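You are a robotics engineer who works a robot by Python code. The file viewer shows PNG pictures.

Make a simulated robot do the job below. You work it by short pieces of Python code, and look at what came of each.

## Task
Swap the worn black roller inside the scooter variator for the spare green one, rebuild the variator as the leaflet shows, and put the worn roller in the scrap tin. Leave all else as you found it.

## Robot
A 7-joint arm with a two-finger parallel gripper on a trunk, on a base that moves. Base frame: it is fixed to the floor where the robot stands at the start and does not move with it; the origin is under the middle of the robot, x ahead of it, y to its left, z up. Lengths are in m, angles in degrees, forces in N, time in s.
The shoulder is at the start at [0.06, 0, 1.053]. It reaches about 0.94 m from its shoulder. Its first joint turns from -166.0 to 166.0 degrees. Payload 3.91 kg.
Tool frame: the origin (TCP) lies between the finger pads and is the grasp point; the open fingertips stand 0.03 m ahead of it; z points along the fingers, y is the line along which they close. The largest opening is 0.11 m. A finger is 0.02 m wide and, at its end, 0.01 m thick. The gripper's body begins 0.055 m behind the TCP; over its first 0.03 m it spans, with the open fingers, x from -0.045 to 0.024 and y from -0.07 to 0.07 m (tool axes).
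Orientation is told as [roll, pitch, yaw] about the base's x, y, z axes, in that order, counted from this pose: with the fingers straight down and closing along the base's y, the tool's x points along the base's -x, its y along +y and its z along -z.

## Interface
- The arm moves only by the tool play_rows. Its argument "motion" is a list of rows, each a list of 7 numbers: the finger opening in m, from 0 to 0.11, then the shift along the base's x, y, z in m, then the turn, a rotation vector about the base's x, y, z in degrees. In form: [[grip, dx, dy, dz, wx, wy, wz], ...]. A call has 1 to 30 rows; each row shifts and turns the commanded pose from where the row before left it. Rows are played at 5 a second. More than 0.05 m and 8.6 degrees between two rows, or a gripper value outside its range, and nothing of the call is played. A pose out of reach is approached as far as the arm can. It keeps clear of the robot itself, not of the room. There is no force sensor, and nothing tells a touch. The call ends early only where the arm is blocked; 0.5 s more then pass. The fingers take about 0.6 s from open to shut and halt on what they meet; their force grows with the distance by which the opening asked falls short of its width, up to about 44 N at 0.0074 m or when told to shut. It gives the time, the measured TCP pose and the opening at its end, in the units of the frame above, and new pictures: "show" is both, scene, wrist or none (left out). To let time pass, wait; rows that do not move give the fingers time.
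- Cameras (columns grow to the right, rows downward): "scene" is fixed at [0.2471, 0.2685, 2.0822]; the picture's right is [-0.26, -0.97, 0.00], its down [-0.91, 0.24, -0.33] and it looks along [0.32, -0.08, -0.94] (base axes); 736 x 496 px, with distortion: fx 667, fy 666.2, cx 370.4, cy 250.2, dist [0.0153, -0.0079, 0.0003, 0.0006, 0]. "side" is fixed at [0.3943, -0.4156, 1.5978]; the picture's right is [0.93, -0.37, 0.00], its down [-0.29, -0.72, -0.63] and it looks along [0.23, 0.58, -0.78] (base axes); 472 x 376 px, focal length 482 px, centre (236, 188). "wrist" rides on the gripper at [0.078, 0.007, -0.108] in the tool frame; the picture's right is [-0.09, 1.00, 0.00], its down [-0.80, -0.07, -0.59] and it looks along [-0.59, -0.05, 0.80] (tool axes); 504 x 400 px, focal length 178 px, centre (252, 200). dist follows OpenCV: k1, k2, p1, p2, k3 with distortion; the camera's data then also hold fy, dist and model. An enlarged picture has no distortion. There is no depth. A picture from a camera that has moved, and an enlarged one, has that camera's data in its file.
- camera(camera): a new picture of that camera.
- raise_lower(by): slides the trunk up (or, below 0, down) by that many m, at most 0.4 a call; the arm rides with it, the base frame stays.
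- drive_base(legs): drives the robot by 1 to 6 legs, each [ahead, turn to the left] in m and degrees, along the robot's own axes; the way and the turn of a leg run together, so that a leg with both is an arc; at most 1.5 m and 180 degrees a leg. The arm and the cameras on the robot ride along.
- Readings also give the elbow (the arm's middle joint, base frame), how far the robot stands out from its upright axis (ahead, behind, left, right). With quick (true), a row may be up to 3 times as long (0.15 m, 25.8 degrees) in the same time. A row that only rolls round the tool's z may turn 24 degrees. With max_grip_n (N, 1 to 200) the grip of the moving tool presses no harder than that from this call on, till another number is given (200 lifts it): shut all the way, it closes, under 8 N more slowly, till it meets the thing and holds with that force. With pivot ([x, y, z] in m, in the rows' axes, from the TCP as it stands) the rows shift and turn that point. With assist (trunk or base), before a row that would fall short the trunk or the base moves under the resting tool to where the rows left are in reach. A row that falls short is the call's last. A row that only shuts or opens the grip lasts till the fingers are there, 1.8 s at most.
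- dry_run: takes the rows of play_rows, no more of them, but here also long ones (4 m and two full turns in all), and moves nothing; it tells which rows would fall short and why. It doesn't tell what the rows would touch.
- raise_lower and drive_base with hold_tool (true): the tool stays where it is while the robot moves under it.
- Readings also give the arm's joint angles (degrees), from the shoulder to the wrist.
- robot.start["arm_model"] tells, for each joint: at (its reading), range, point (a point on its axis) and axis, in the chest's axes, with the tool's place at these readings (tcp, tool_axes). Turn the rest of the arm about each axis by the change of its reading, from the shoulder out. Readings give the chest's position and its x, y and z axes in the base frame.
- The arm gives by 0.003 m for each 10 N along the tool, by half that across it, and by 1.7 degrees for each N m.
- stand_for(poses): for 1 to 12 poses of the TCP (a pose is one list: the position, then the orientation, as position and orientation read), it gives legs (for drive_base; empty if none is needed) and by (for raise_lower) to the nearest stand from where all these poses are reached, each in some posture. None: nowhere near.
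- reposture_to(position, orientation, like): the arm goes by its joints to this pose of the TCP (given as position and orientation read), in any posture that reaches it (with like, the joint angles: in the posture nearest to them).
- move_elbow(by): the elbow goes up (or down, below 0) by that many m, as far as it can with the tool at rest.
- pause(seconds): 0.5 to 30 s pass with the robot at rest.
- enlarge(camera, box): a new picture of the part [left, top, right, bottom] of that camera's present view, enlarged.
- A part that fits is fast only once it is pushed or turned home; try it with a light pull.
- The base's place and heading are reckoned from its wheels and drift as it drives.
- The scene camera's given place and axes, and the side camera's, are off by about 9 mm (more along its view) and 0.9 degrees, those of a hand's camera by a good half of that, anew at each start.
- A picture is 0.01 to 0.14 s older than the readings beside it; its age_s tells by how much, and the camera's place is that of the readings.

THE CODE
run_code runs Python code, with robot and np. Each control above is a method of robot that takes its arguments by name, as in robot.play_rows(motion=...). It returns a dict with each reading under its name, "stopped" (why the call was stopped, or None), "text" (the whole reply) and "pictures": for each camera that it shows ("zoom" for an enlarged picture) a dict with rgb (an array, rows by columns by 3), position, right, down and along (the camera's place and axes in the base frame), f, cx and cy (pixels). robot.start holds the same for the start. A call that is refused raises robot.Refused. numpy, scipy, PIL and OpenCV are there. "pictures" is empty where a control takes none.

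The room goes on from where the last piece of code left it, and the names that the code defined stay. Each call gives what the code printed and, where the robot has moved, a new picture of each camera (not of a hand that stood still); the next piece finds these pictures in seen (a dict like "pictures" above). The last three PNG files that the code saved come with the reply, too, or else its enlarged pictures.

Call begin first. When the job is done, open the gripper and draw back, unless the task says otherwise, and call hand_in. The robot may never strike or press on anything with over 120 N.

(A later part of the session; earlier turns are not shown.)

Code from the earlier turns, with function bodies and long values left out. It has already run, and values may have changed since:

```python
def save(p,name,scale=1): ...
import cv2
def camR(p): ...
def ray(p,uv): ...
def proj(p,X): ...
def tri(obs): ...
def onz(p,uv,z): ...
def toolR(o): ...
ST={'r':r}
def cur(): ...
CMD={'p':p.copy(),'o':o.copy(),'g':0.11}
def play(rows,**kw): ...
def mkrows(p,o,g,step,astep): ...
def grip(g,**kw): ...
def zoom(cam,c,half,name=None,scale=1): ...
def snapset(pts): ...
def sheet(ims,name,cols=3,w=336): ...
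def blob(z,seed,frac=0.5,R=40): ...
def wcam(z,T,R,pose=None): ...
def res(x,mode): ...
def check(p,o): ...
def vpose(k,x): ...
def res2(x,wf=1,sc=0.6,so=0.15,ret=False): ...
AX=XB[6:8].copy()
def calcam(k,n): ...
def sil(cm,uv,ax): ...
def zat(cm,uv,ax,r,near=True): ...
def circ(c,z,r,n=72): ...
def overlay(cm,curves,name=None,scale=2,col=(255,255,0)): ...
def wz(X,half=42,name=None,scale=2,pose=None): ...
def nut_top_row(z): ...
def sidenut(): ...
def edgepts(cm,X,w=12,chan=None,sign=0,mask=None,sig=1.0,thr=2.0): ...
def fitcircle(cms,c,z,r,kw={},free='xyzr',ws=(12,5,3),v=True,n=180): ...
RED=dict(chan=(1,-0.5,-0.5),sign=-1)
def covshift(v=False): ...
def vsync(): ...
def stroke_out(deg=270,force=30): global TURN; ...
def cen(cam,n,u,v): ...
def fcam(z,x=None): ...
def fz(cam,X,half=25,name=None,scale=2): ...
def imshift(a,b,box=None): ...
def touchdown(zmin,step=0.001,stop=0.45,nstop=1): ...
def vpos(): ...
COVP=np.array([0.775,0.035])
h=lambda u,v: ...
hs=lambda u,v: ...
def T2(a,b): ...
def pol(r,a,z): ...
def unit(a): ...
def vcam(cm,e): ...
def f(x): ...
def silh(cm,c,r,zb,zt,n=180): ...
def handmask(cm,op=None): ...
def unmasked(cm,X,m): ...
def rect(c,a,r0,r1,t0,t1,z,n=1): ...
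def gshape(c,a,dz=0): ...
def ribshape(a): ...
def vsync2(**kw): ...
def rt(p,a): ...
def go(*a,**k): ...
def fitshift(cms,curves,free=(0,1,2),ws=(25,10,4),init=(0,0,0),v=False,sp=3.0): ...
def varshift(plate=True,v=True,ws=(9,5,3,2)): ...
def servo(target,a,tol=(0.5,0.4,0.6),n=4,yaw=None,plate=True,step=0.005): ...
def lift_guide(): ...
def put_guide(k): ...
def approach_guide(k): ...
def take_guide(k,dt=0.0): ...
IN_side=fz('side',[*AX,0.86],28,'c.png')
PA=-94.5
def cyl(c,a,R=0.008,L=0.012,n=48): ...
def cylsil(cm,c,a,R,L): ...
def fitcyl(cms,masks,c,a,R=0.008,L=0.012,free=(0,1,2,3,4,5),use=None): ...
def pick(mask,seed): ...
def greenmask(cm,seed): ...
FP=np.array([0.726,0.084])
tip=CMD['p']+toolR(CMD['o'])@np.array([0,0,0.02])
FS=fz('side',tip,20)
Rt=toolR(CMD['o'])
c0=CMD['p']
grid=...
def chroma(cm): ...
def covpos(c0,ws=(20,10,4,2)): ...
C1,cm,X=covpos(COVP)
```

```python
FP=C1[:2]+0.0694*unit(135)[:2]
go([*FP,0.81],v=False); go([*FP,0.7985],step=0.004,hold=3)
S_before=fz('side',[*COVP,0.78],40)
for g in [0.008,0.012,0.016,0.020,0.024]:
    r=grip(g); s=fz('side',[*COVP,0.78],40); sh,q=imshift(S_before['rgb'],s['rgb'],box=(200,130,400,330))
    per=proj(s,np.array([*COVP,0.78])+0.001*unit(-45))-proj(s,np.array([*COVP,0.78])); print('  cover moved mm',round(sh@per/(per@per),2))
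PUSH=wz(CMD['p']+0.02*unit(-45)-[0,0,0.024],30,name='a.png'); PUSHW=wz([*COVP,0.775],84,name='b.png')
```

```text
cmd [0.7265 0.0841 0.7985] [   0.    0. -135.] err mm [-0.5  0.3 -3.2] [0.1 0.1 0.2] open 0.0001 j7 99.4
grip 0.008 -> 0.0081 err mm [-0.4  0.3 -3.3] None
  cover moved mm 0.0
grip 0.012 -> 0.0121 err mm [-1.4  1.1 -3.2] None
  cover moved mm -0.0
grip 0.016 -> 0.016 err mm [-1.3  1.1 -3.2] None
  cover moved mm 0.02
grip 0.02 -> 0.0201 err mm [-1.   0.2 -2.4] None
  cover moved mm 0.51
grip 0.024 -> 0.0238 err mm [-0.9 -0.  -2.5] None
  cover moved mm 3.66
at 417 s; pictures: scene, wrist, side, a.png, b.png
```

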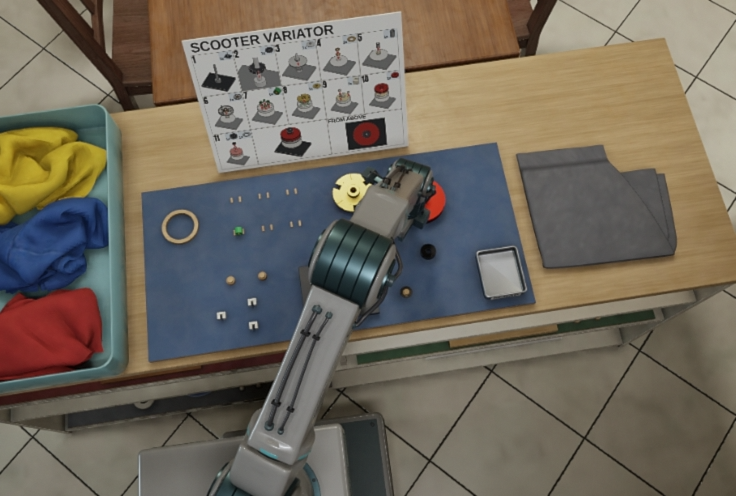

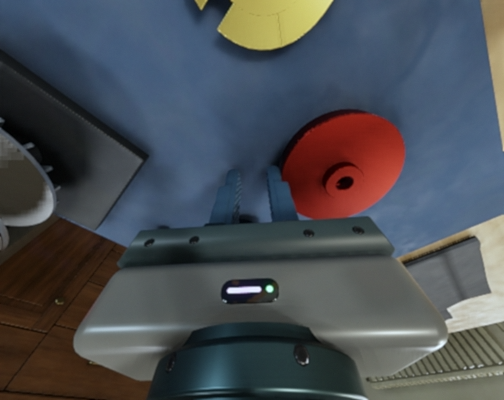

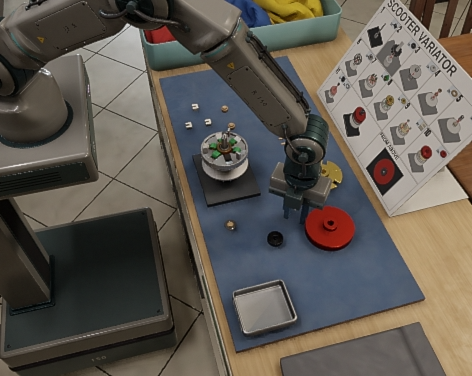

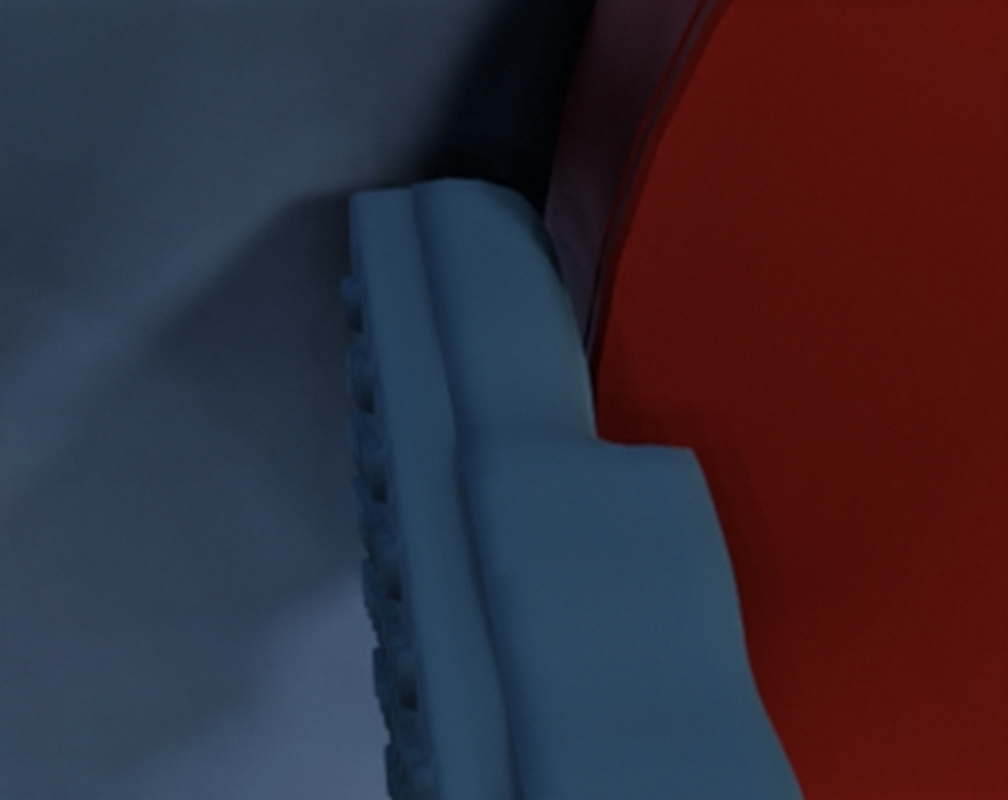

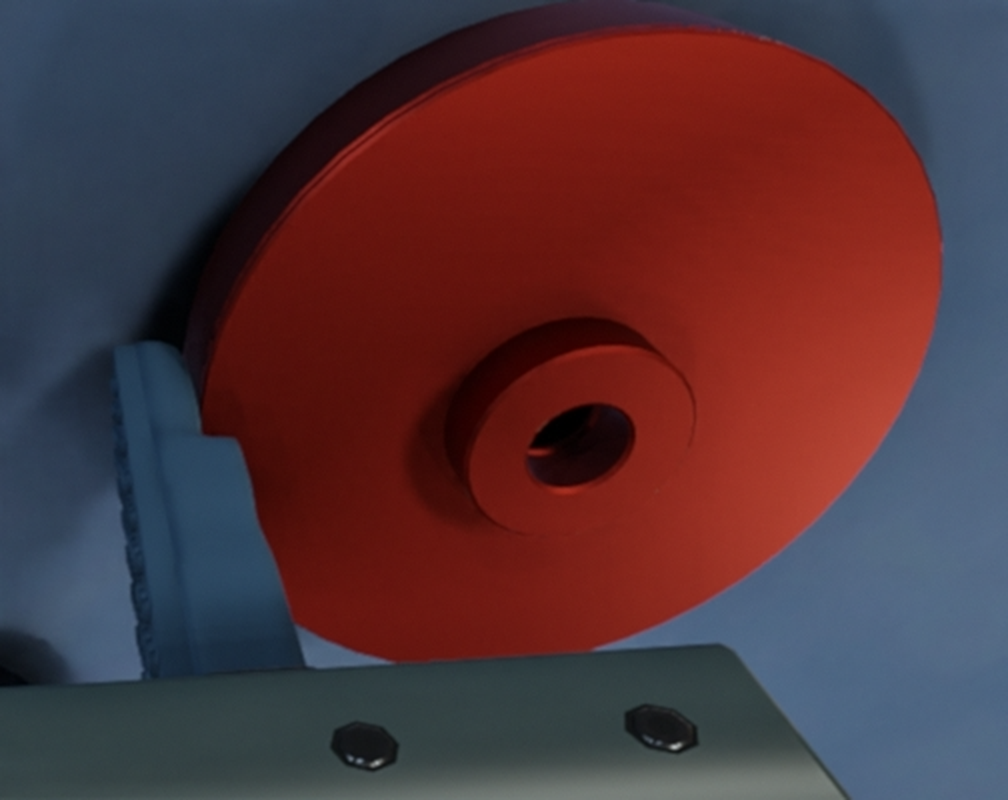

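```python
go(d=0.003*unit(-45),step=0.0003,hold=3)
COVP=COVP+0.006*unit(-45)[:2]
PUSH=wz(CMD['p']+0.02*unit(-45)-[0,0,0.024],42); PUSHW=wz([*COVP,0.775],90)
def totool(X): return toolR(CMD['o']).T@(np.array(X)-CMD['p'])*1000
m=handmask(PUSHW); X=circ(COVP,0.7815,0.049,240)
Q=fitcircle(PUSHW,COVP,0.7815,0.0492,dict(**RED,mask=unmasked(PUSHW,X,m)),free='xyz',ws=(20,8,4,2),n=240); print('top edge: centre in tool',totool(Q[:3]))
Hh=fitcircle(PUSHW,Q,Q[2]+0.0100,0.0068,dict(chan=(1,0,0),sign=1),free='xyr',ws=(8,4,2),n=60); print('hole in tool',totool(Hh[:3]))
overlay(PUSHW,[circ(Q,Q[2],Q[3]),circ(Hh,Hh[2],Hh[3])],'b.png')
Rt=toolR(CMD['o']); op=ST['r']['opening']
overlay(PUSH,[circ(Q,Q[2],Q[3],240),(circ(Q,Q[2]-0.0148,0.0494,240),(0,255,0))]+[(np.array([CMD['p']+Rt@[x,op/2+0.010,z] for x,z in [(0.01,0.009),(0.01,0.0309),(-0.01,0.0309),(-0.01,0.009)]]),(255,255,255))],'a.png');
print(op)
```

```text
cmd [0.7286 0.082  0.7985] [   0.    0. -135.] err mm [-2.3 -0.3 -1.9] [0.1 0.1 0.2] open 0.0238 j7 100.5
circle mm [780.07  34.28 783.49  49.2 ] inl 132 / 134
top edge: centre in tool [ 2.6567 70.1523 15.0135]
circle mm [781.21  33.97 793.49   6.44] inl 44 / 54
hole in tool [ 3.243  71.1807  5.0135]
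0.0238
at 420 s; pictures: scene, wrist, side, b.png, a.png
```

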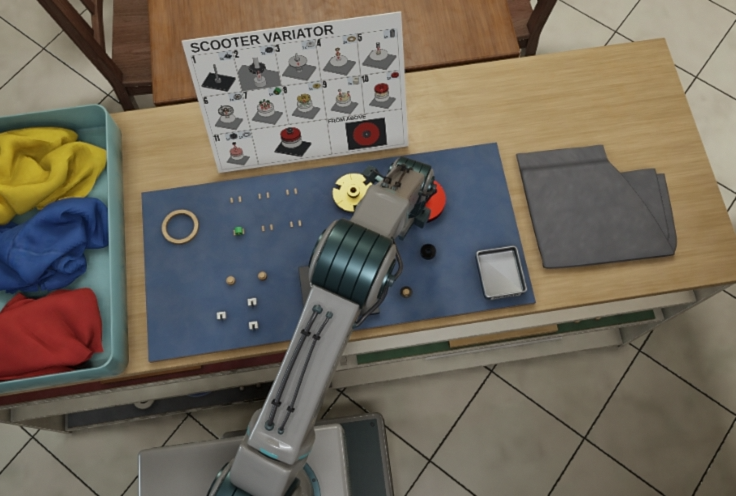

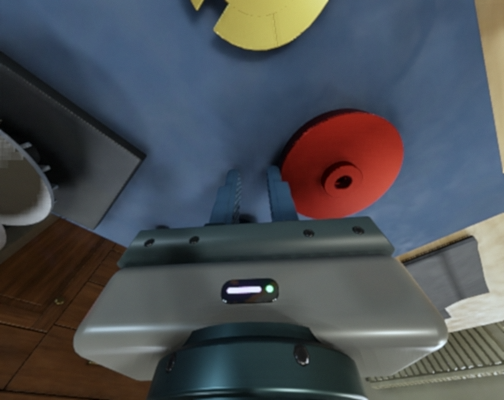

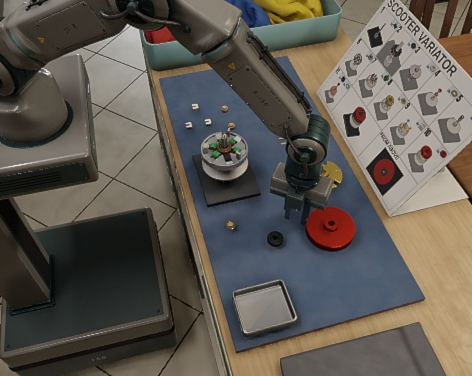

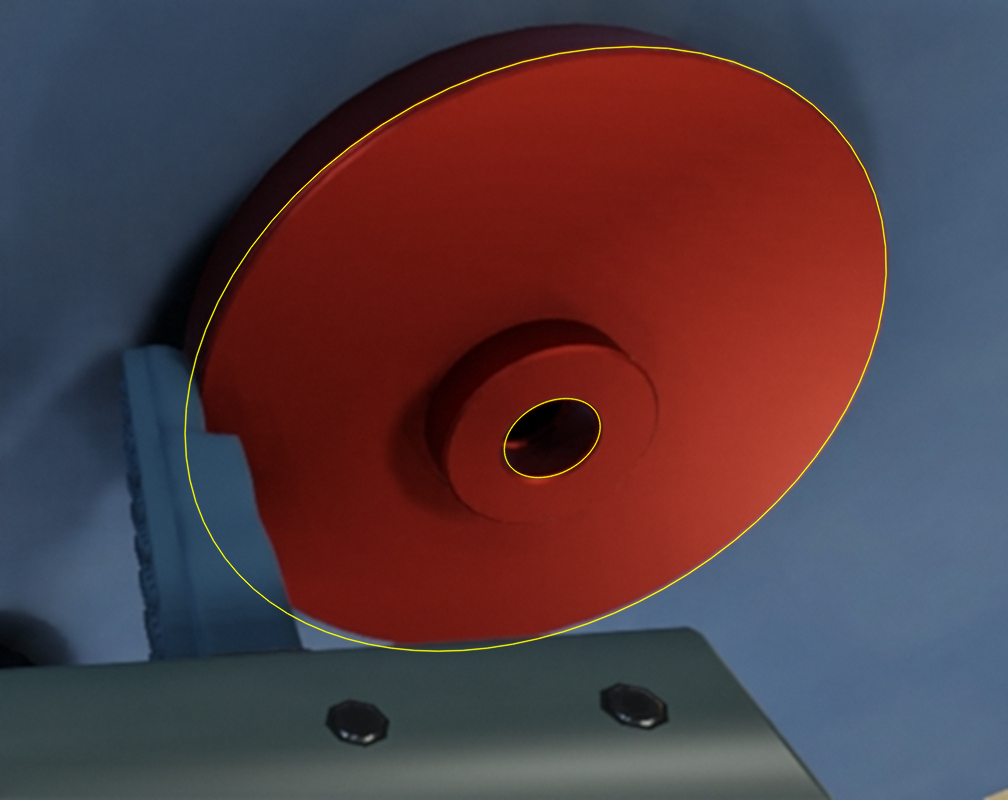

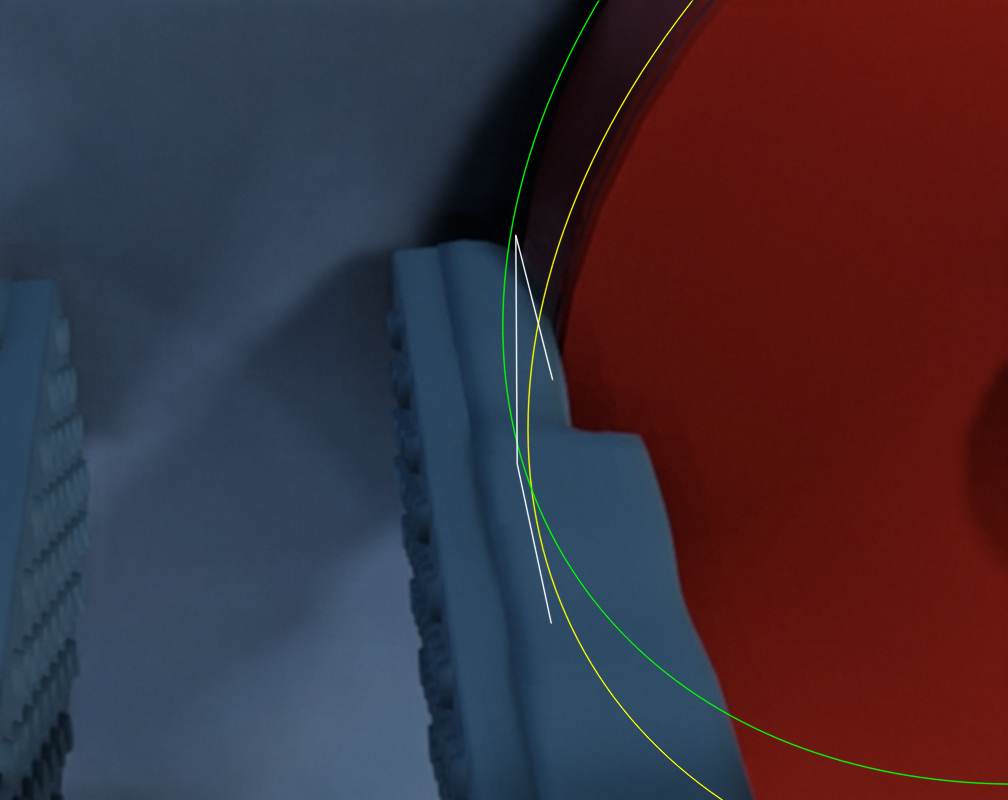

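```python
go(d=-0.004*unit(-45),step=0.002,v=False); go(d=[0,0,0.04],step=0.015,v=False)
CMD['p']=0.5*(CMD['p']+cur()[0])
go([CMD['p'][0],CMD['p'][1],0.958],v=False); go(pol(0.029,PA,0.958),yaw=85.5,g=0.0,v=False); go(pol(0.029,PA,0.94),hold=3); vsync2(plate=False)
servo(pol(0.029,PA,0.912),PA,tol=(1,1,1.5),n=2,step=0.008,plate=False)
servo(pol(0.029,PA,0.897),PA,tol=(1,0.8,0.8),n=2,step=0.004,plate=False)
def pocket(a):
    return [rect(AX,a,0.0143,0.0435,-0.00725,0.00725,0.8545),rect(AX,a,0.0342,0.0452,-0.0067,0.0067,0.854)]+ribshape(a+30)
cm=wz(pol(0.03,PA,0.858),34); overlay(cm,pocket(PA),'a.png',col=(255,255,0)); fz('side',pol(0.028,PA,0.862),18,'b.png');
```

```text
cmd [0.6265 0.2174 0.94  ] [ 0.   0.  85.5] err mm [0.2 0.6 1.1] [ 0.   0.1 -0.1] open 0.0001 j7 -80.4
fit shift mm [-1.14 -1.3  -0.38] inl 143 / 152
  at [ 29.3    0.56 912.17] err [0.3  0.56 0.17]
  at [ 29.71  -0.07 897.94] err [ 0.71 -0.07  0.94]
  at [ 28.78   0.02 896.94] err [-0.22  0.02 -0.06]
at 434 s; pictures: scene, wrist, side, a.png, b.png
```

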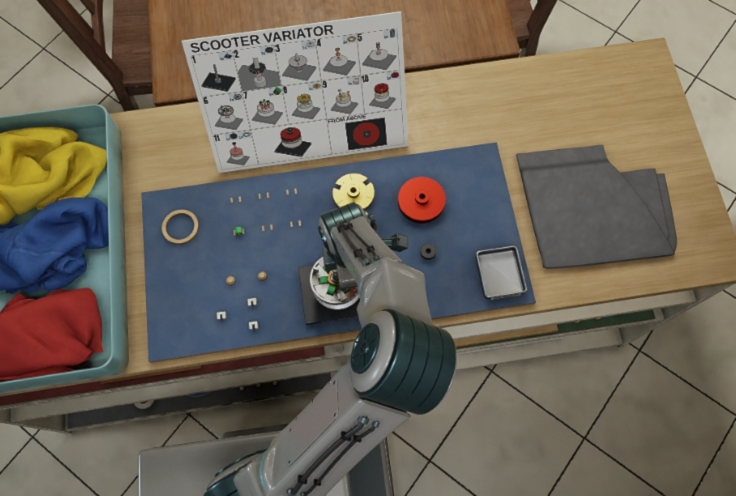

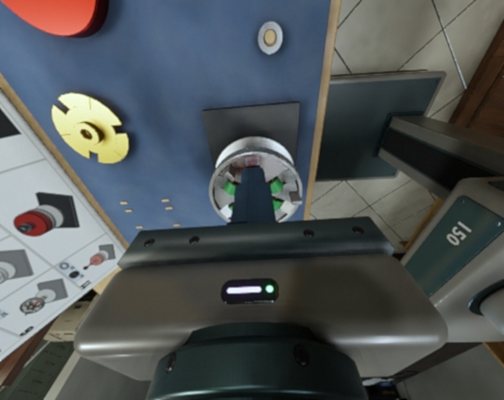

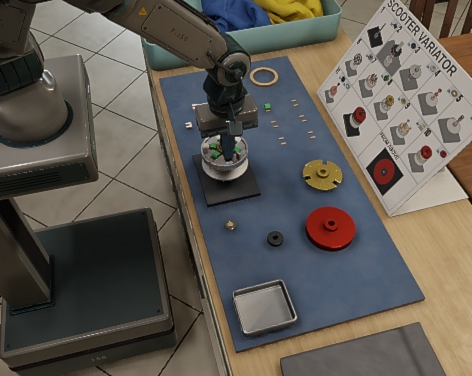

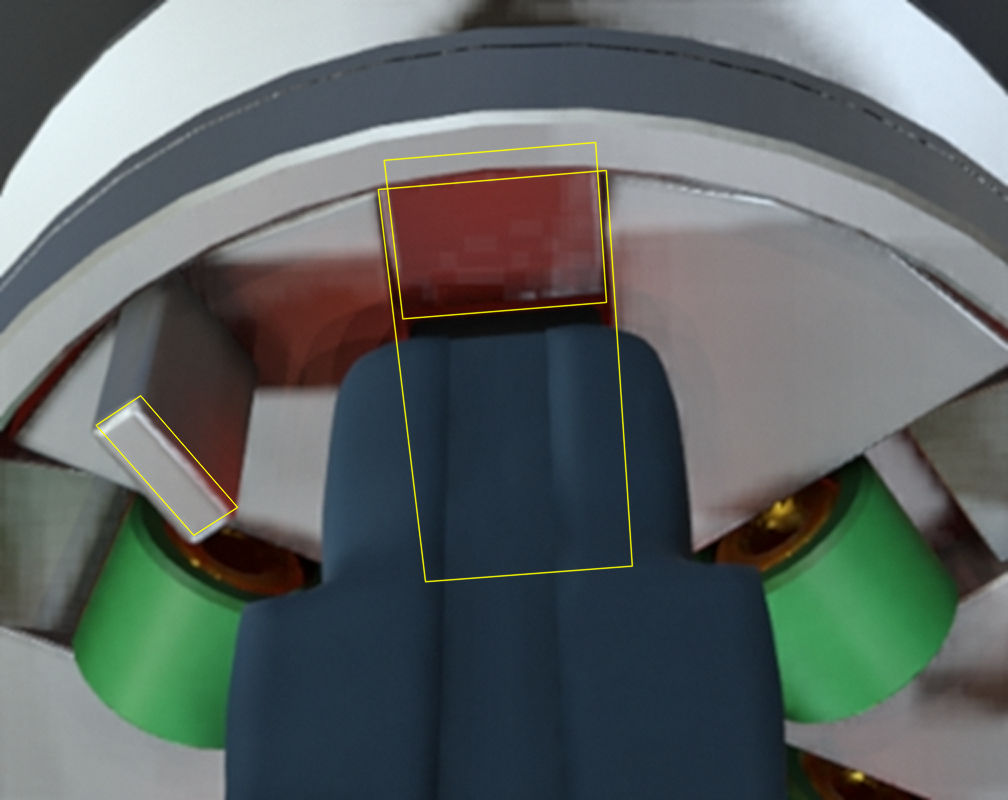

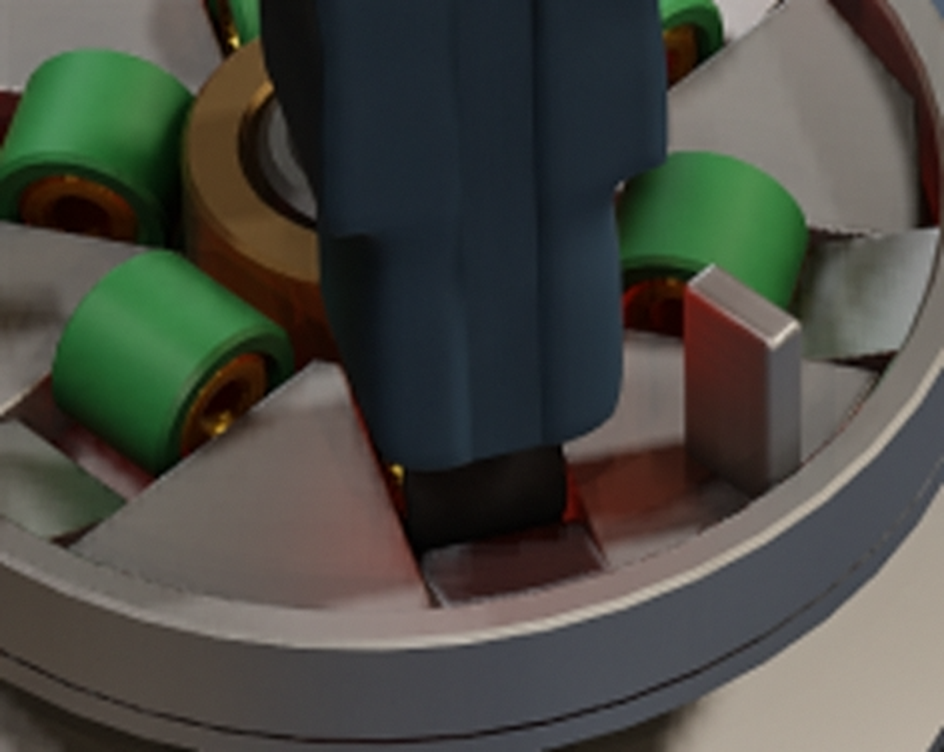

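```python
def vp(a): d,cm=varshift(plate=False,v=False); return rt(CMD['p']-d,a)
go(pol(0.0285,PA,0.894),step=0.002,hold=3,v=False); print(rt(CMD['p'],PA),vp(PA))
for i in range(3):
    go(d=[0,0,-0.0009],hold=3,v=False); print(rt(CMD['p'],PA),vp(PA))
go(d=-0.0018*unit(PA+90),step=0.0004,hold=3,v=False); print(rt(CMD['p'],PA),vp(PA))
go(d=[0,0,0.005],step=0.001,hold=3,v=False); print(rt(CMD['p'],PA),vp(PA))
go(pol(0.0285,PA,0.912),step=0.005,v=False); grip(0.022); go(hold=2,v=False)
vsync2(plate=False); cm=wz(pol(0.03,PA,0.858),25); overlay(cm,pocket(PA),'a.png',col=(255,255,0)); save(cm,'b.png',2)
```

```text
[ 28.5  -0.  894. ] [ 28.91   0.07 894.46]
[ 28.5  -0.  893.1] [ 28.69  -0.87 893.31]
[ 28.5  -0.  892.2] [ 29.     0.15 892.38]
[ 28.5  -0.  891.3] [ 28.77   0.14 891.89]
[ 28.5  -1.8 891.3] [ 29.47  -3.24 892.11]
[ 28.5  -1.8 896.3] [ 29.57  -2.34 896.2 ]
grip 0.022 -> 0.0219 err mm [-1.8  1.2 -2.9] None
fit shift mm [0.99 0.53 0.27] inl 103 / 109
at 443 s; pictures: scene, wrist, side, a.png, b.png
```

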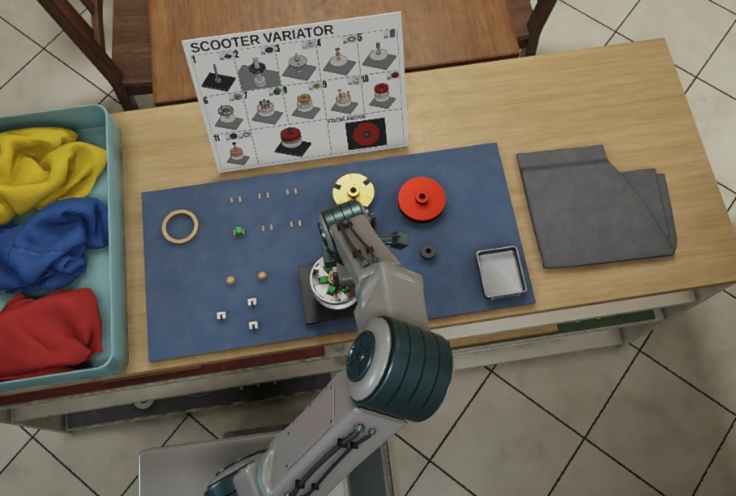

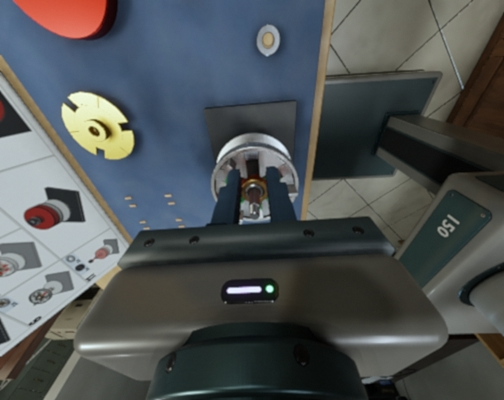

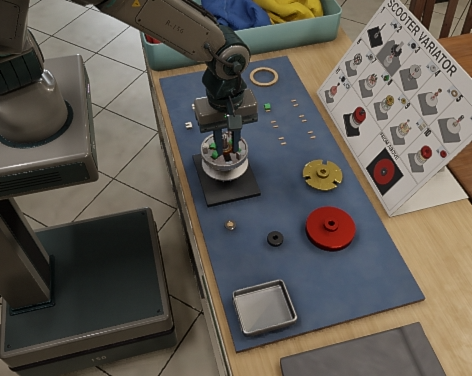

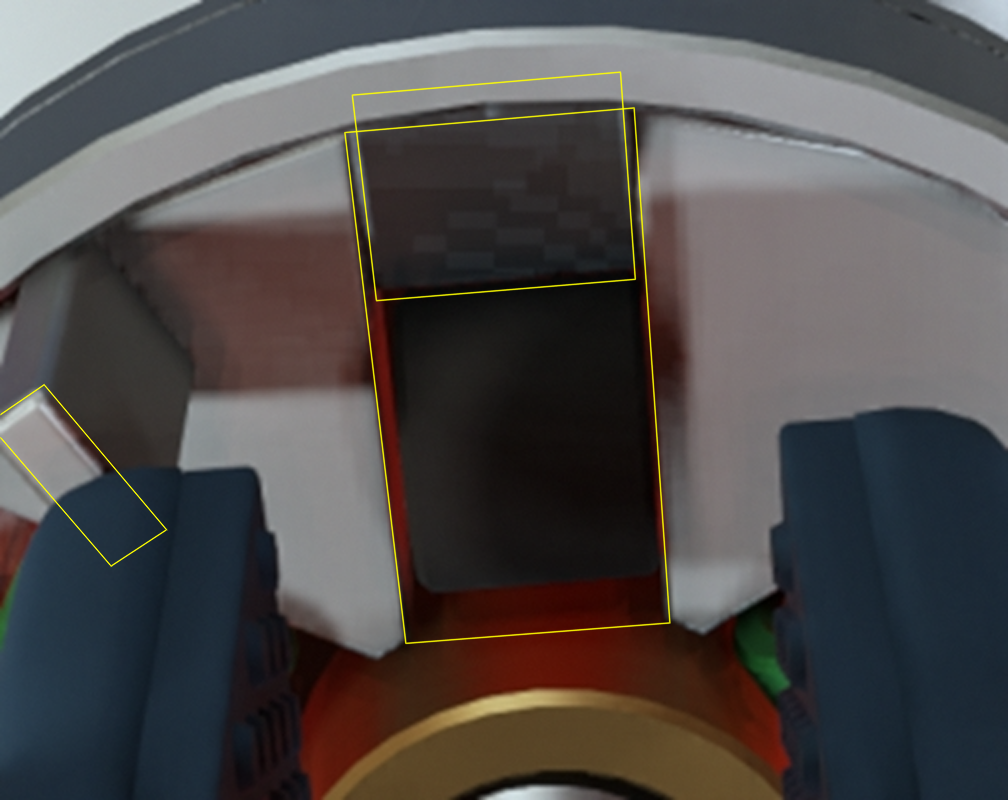

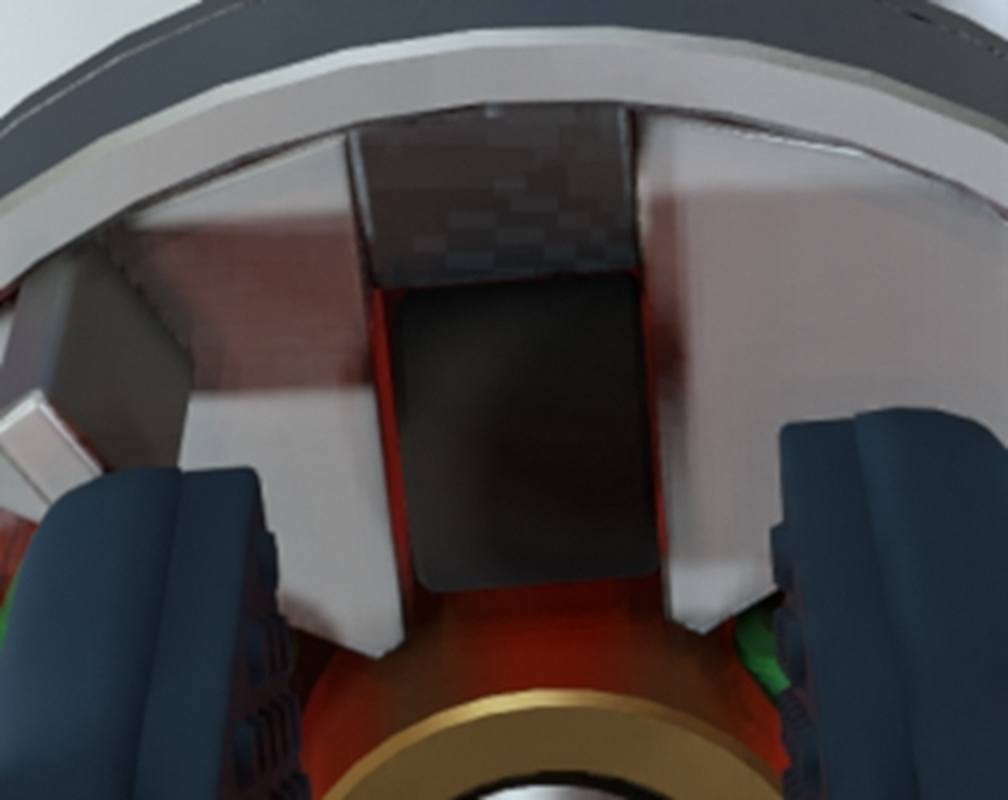

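```python
grip(0.0)
servo(pol(0.0285,PA,0.896),PA,tol=(1,0.8,0.8),n=2,step=0.004,plate=False)
go(pol(0.0285,PA,0.8925),step=0.002,hold=3,v=False); last=vp(PA); print(rt(CMD['p'],PA),last); n=0
for i in range(6):
    go(d=[0,0,-0.0008],hold=3,v=False); p=vp(PA); print(rt(CMD['p'],PA),p); n=n+1 if last[2]-p[2]<0.25 else 0; last=p
    if n>=2: break
cm=wz(pol(0.03,PA,0.858),34,name='a.png'); fz('side',pol(0.028,PA,0.862),18,'b.png');
```

```text
grip 0.0 -> 0.0002 err mm [-0.7  1.7 -2.8] None
  at [ 29.48   0.09 896.67] err [0.98 0.09 0.67]
[ 28.5  -0.  892.5] [ 28.24  -0.63 892.91]
[ 28.5  -0.  891.7] [ 28.24  -0.62 892.11]
[ 28.5  -0.  890.9] [ 26.89  -0.14 892.05]
[ 28.5  -0.  890.1] [ 26.25  -0.15 890.99]
[ 28.5  -0.  889.3] [ 26.24  -0.14 890.89]
[ 28.5  -0.  888.5] [ 26.57  -0.17 891.12]
at 452 s; pictures: scene, wrist, side, a.png, b.png
```

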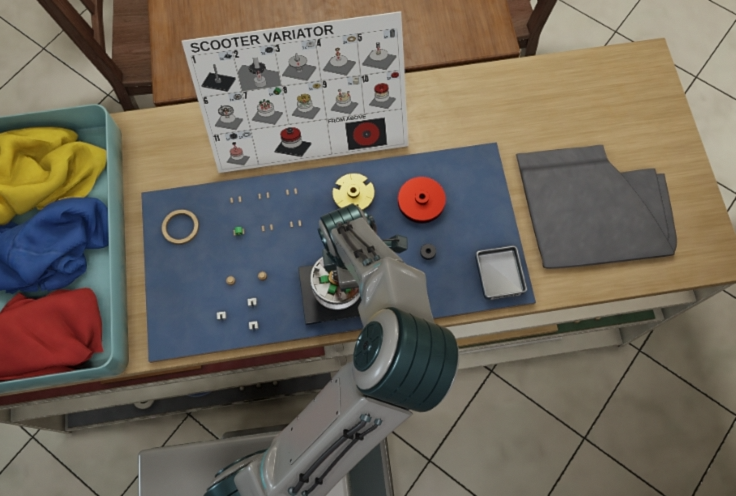

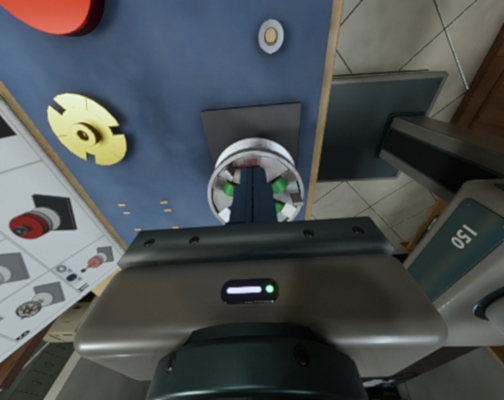

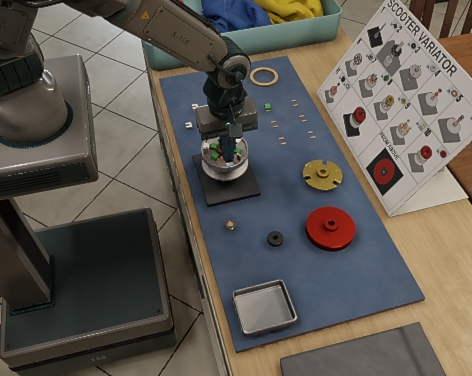

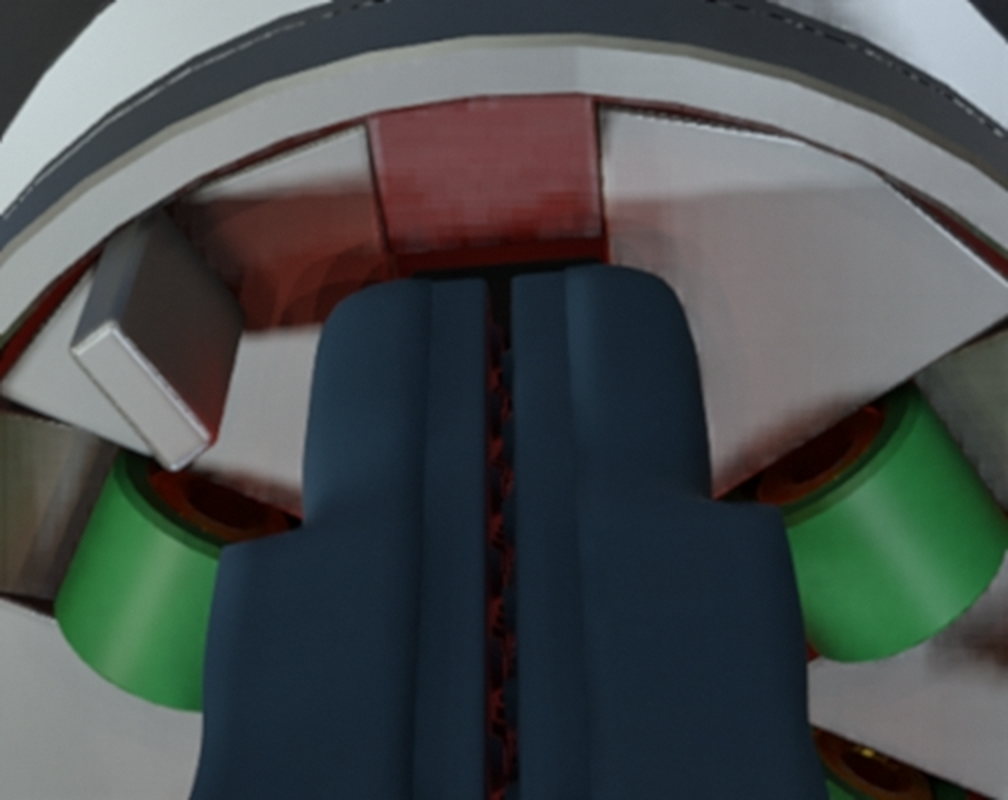

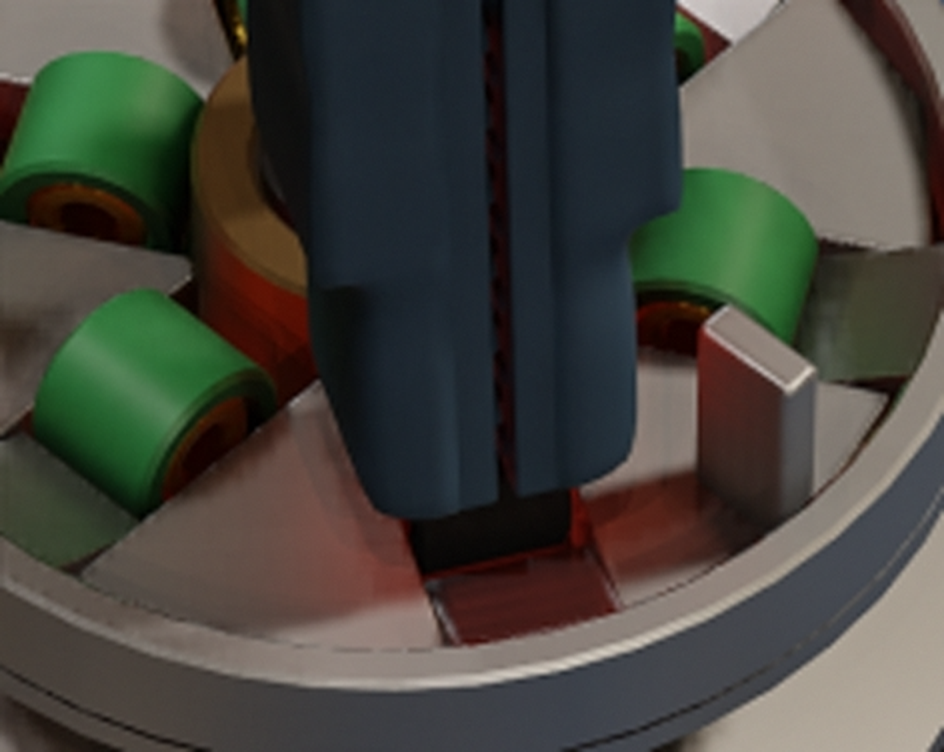

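```python
go(d=[0,0,0.001],hold=2,v=False)
go(d=-0.0015*unit(PA+90),step=0.0004,hold=3,v=False); print(rt(CMD['p'],PA),vp(PA)); s1=fz('side',pol(0.028,PA,0.862),18)
go(d=[0,0,0.006],step=0.0007,hold=3,v=False); print(rt(CMD['p'],PA),vp(PA)); s2=fz('side',pol(0.028,PA,0.862),18)
go(pol(0.0285,PA,0.912),step=0.005,v=False); grip(0.022); go(hold=2,v=False)
vsync2(plate=False); cm=wz(pol(0.03,PA,0.858),25); overlay(cm,pocket(PA),'a.png',col=(255,255,0)); 
s3=fz('side',[*AX,0.86],28); sheet([s1,s2,IN_side,s3],'b.png',cols=2,w=700)
```

```text
[ 28.5  -1.5 889.5] [ 30.22  -0.15 890.01]
[ 28.5  -1.5 895.5] [ 27.47  -2.06 895.64]
grip 0.022 -> 0.0219 err mm [-1.1  0.4 -1.3] None
fit shift mm [ 0.64 -0.73  0.37] inl 100 / 106
at 460 s; pictures: scene, wrist, side, a.png, b.png
```

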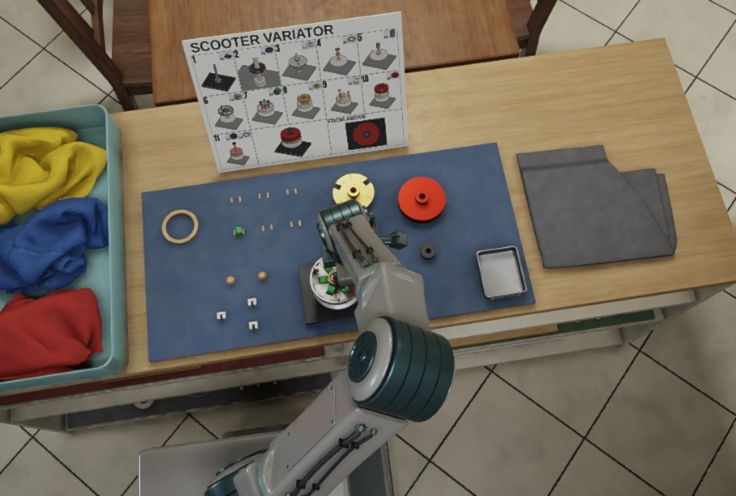

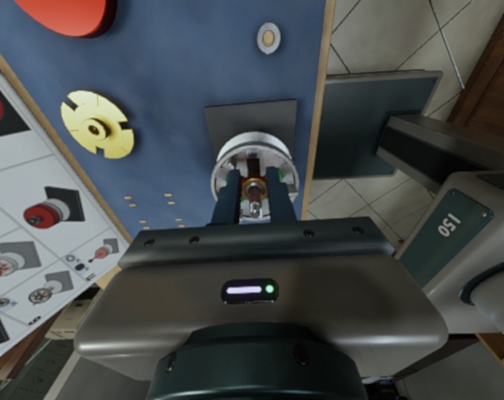

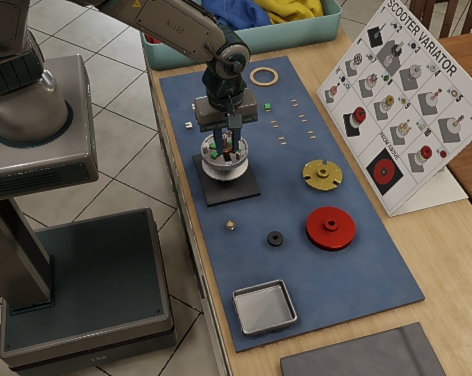

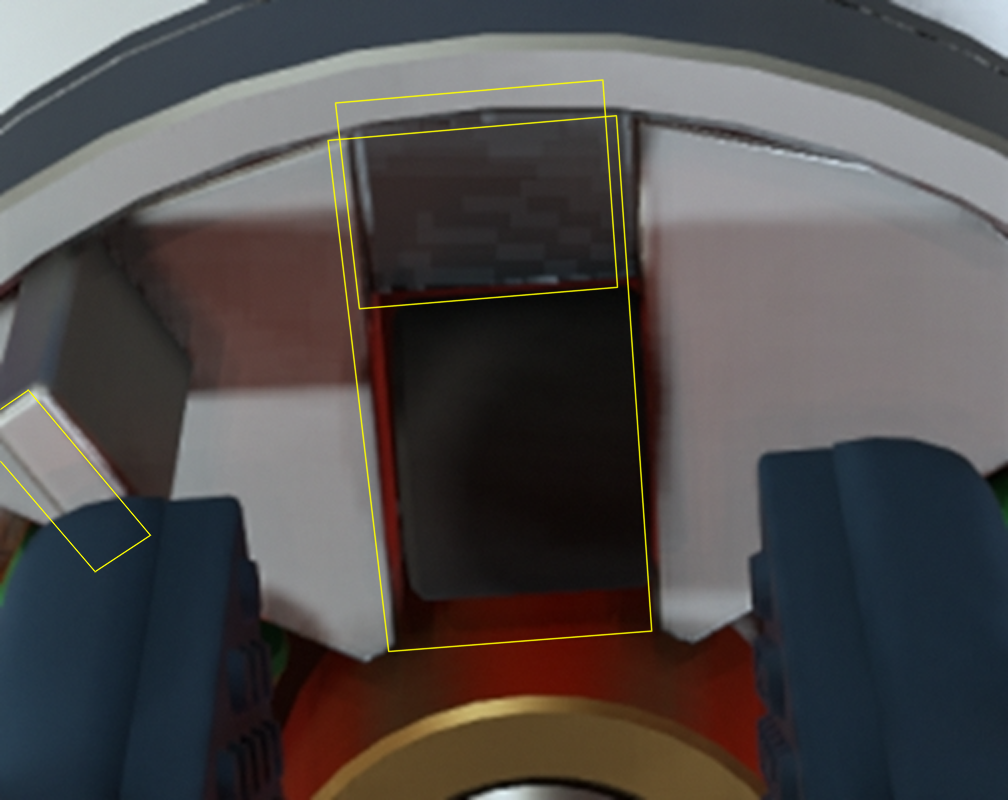

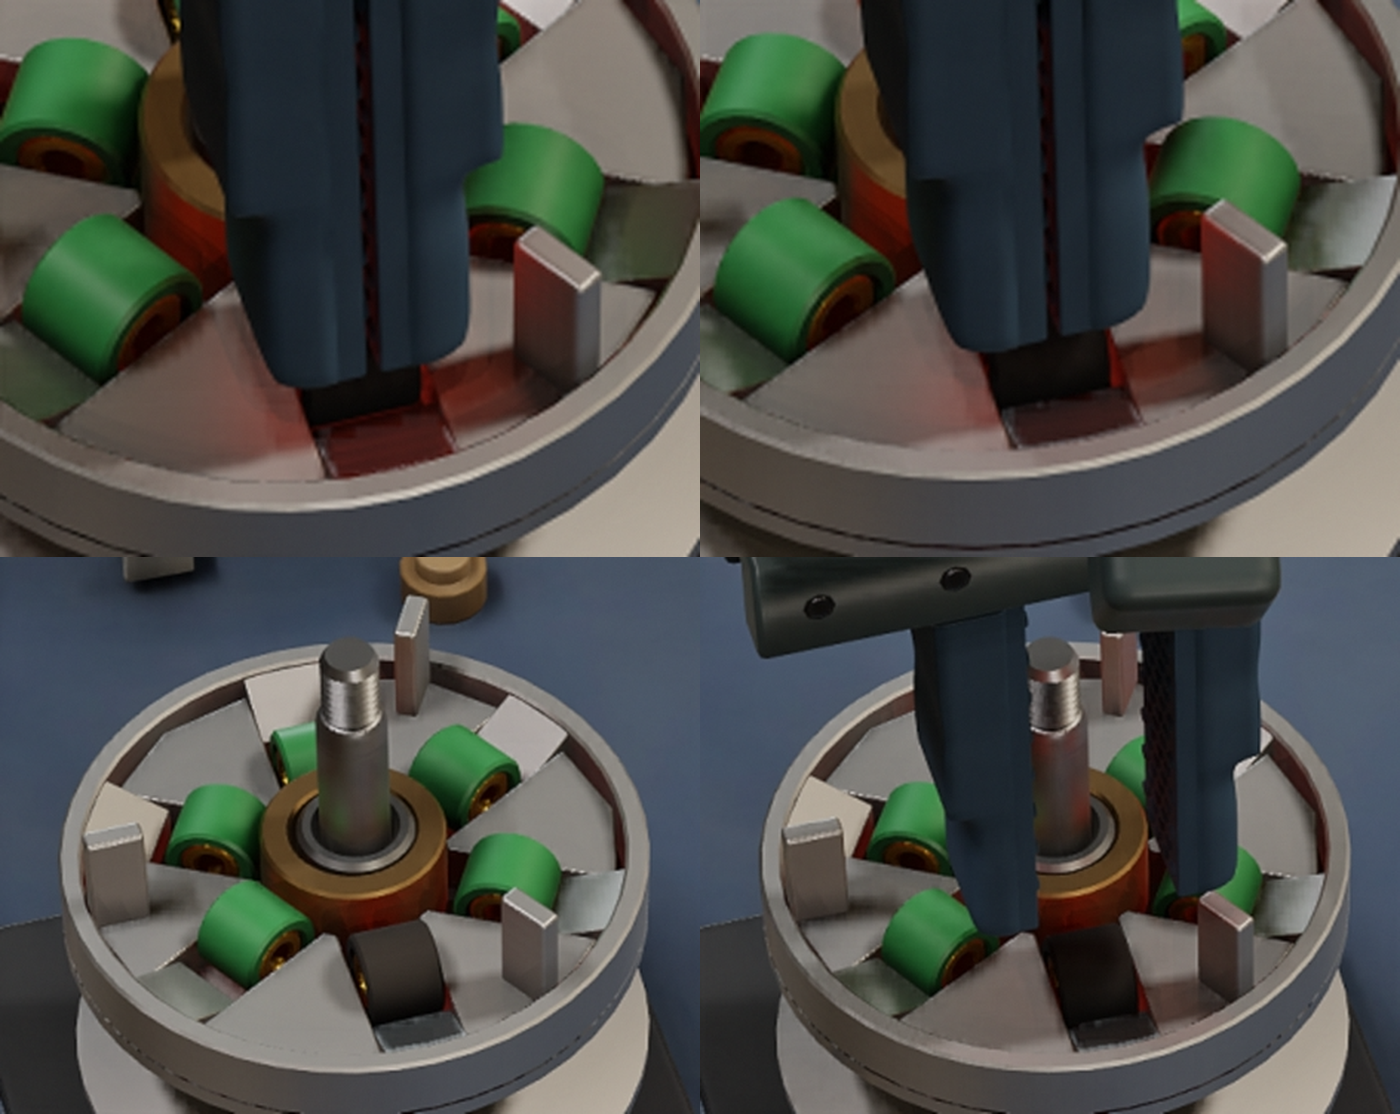

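```python
PA=-95.6
grip(0.0148)
servo(pol(0.0295,PA,0.9075)-0.0024*unit(PA+90),PA,tol=(1,0.5,1),n=3,step=0.004,plate=False,yaw=PA+180)
servo(pol(0.0295,PA,0.8955)-0.0022*unit(PA+90),PA,tol=(1,0.5,0.7),n=3,step=0.002,plate=False)
def foot(z,sides=(-1,1)):
    op=ST['r']['opening']; Rt=toolR(CMD['o']); out=[]
    for s in sides:
        P=np.array([CMD['p']+Rt@[x,s*(op/2+y),0] for x,y in [(0.01,0),(0.01,0.01),(-0.01,0.01),(-0.01,0),(0.01,0)]]); P[:,2]=z; out.append(P)
    return out
def pview(name='a.png',r_=0.03):
    cm=wz(pol(r_,PA,0.862)+0.004*unit(PA+90),27)
    overlay(cm,pocket(PA)+[(f,(255,0,0)) for f in foot(0.8737,(-1,))]+[(f,(0,255,255)) for f in foot(0.8615)],name); return cm
cm=pview(); fz('side',pol(0.028,PA,0.862),18,'b.png');
```

```text
grip 0.0148 -> 0.0147 err mm [-0.4 -0.3 -1. ] None
  at [ 29.24  -2.72 906.87] err [-0.26 -0.32 -0.63]
  at [ 29.41  -1.55 896.75] err [-0.09  0.65  1.25]
  at [ 29.46  -1.55 895.64] err [-0.04  0.65  0.14]
  at [ 29.33  -2.48 895.49] err [-0.17 -0.28 -0.01]
at 465 s; pictures: scene, wrist, side, a.png, b.png
```

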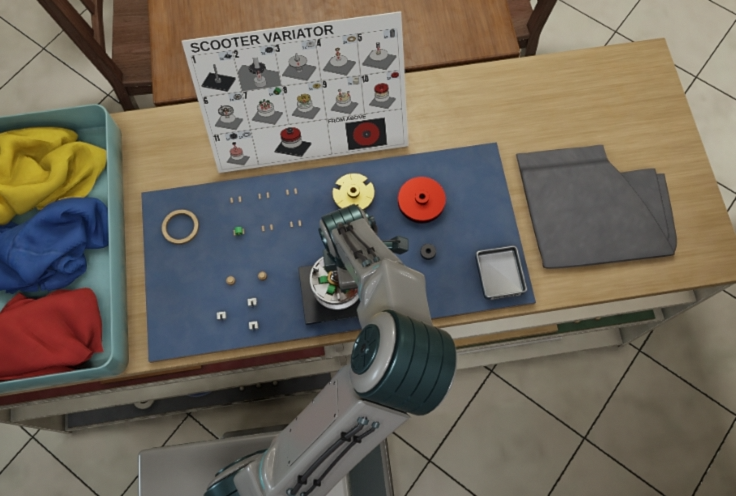

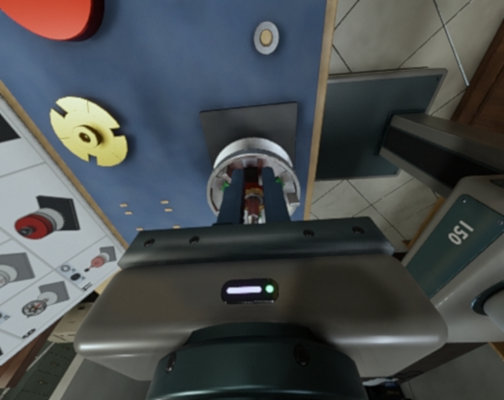

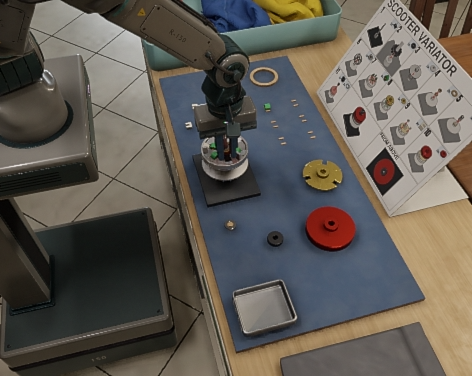

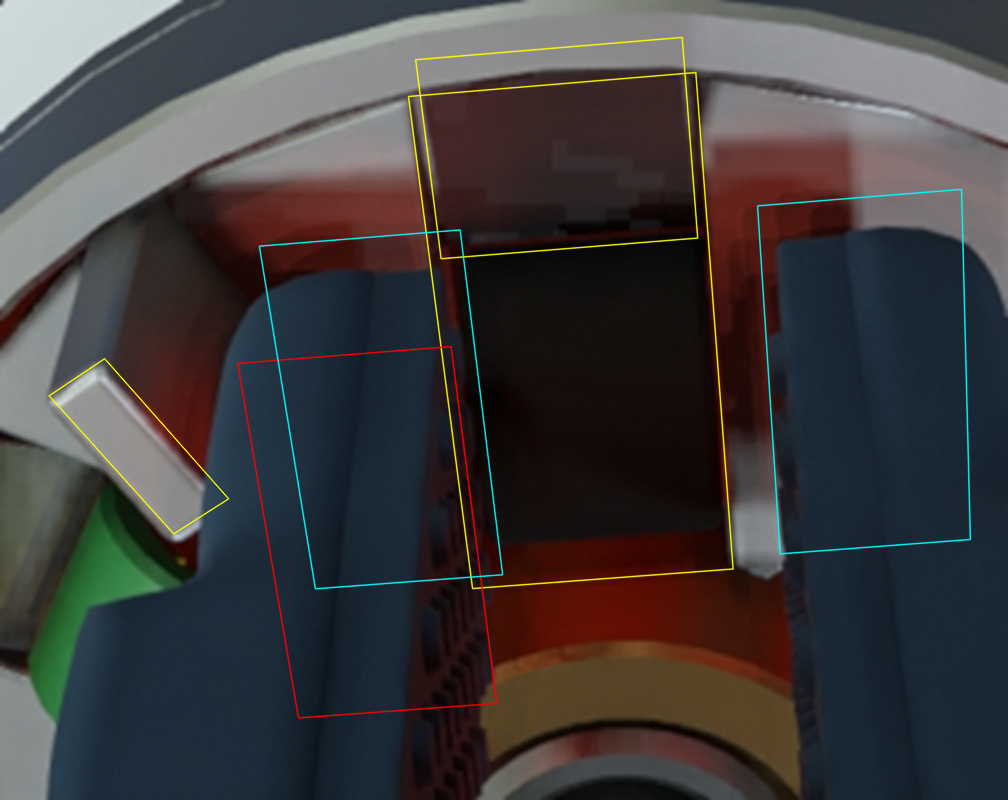

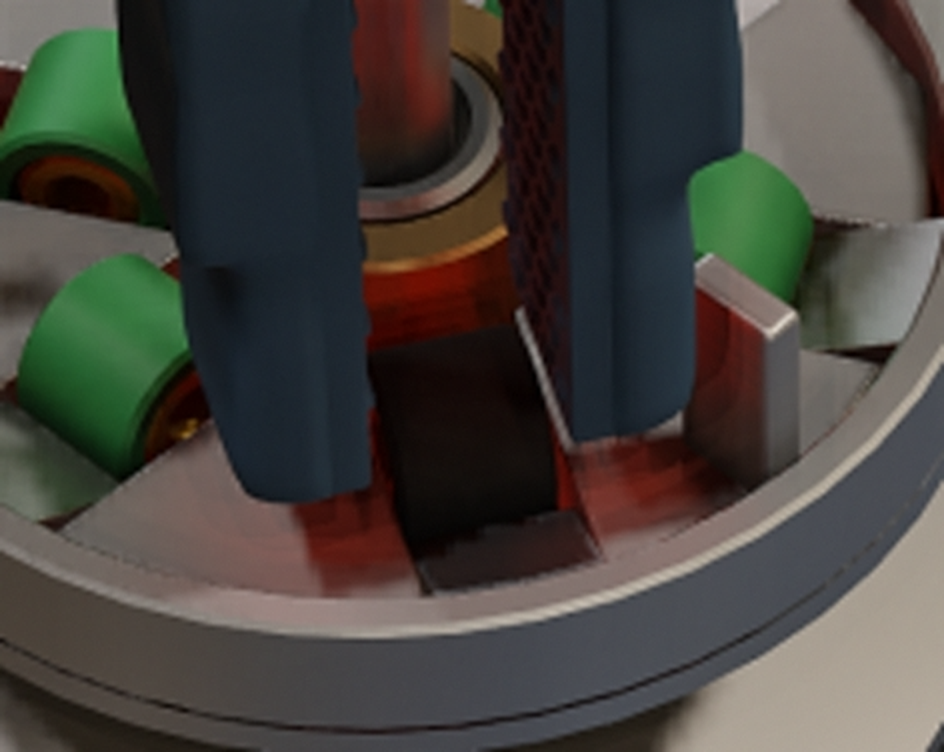

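```python
def ribwatch(): return fz('side',pol(0.028,PA0,0.862),18)
PA0=PA; RW0=ribwatch(); RBOX=(362,150,420,255)
def ribmove():
    s=ribwatch(); sh,q=imshift(RW0['rgb'],s['rgb'],box=RBOX); return np.round(sh/6.6,2)
for i in range(7):
    go(d=0.0004*unit(PA+90),hold=3,v=False); p=vp(PA); rm=ribmove(); print(rt(CMD['p'],PA),p,'rib mm',rm)
    if p[1]>-1.0 or np.abs(rm).max()>0.15: break
vsync2(plate=False); cm=pview(); fz('side',pol(0.028,PA0,0.862),18,'b.png');
```

```text
[ 29.33  -2.08 895.49] [ 29.32  -2.5  895.47] rib mm [-0. -0.]
[ 29.33  -1.68 895.49] [ 29.85  -2.57 894.89] rib mm [-0.  0.]
[ 29.33  -1.28 895.49] [ 29.95  -1.63 894.69] rib mm [ 0.02 -0.01]
[ 29.33  -0.88 895.49] [ 30.01  -1.62 894.86] rib mm [ 0.03 -0.01]
[ 29.33  -0.48 895.49] [ 29.85  -1.   894.83] rib mm [ 0.61 -0.12]
fit shift mm [0.56 0.47 0.67] inl 106 / 112
at 470 s; pictures: scene, wrist, side, a.png, b.png
```

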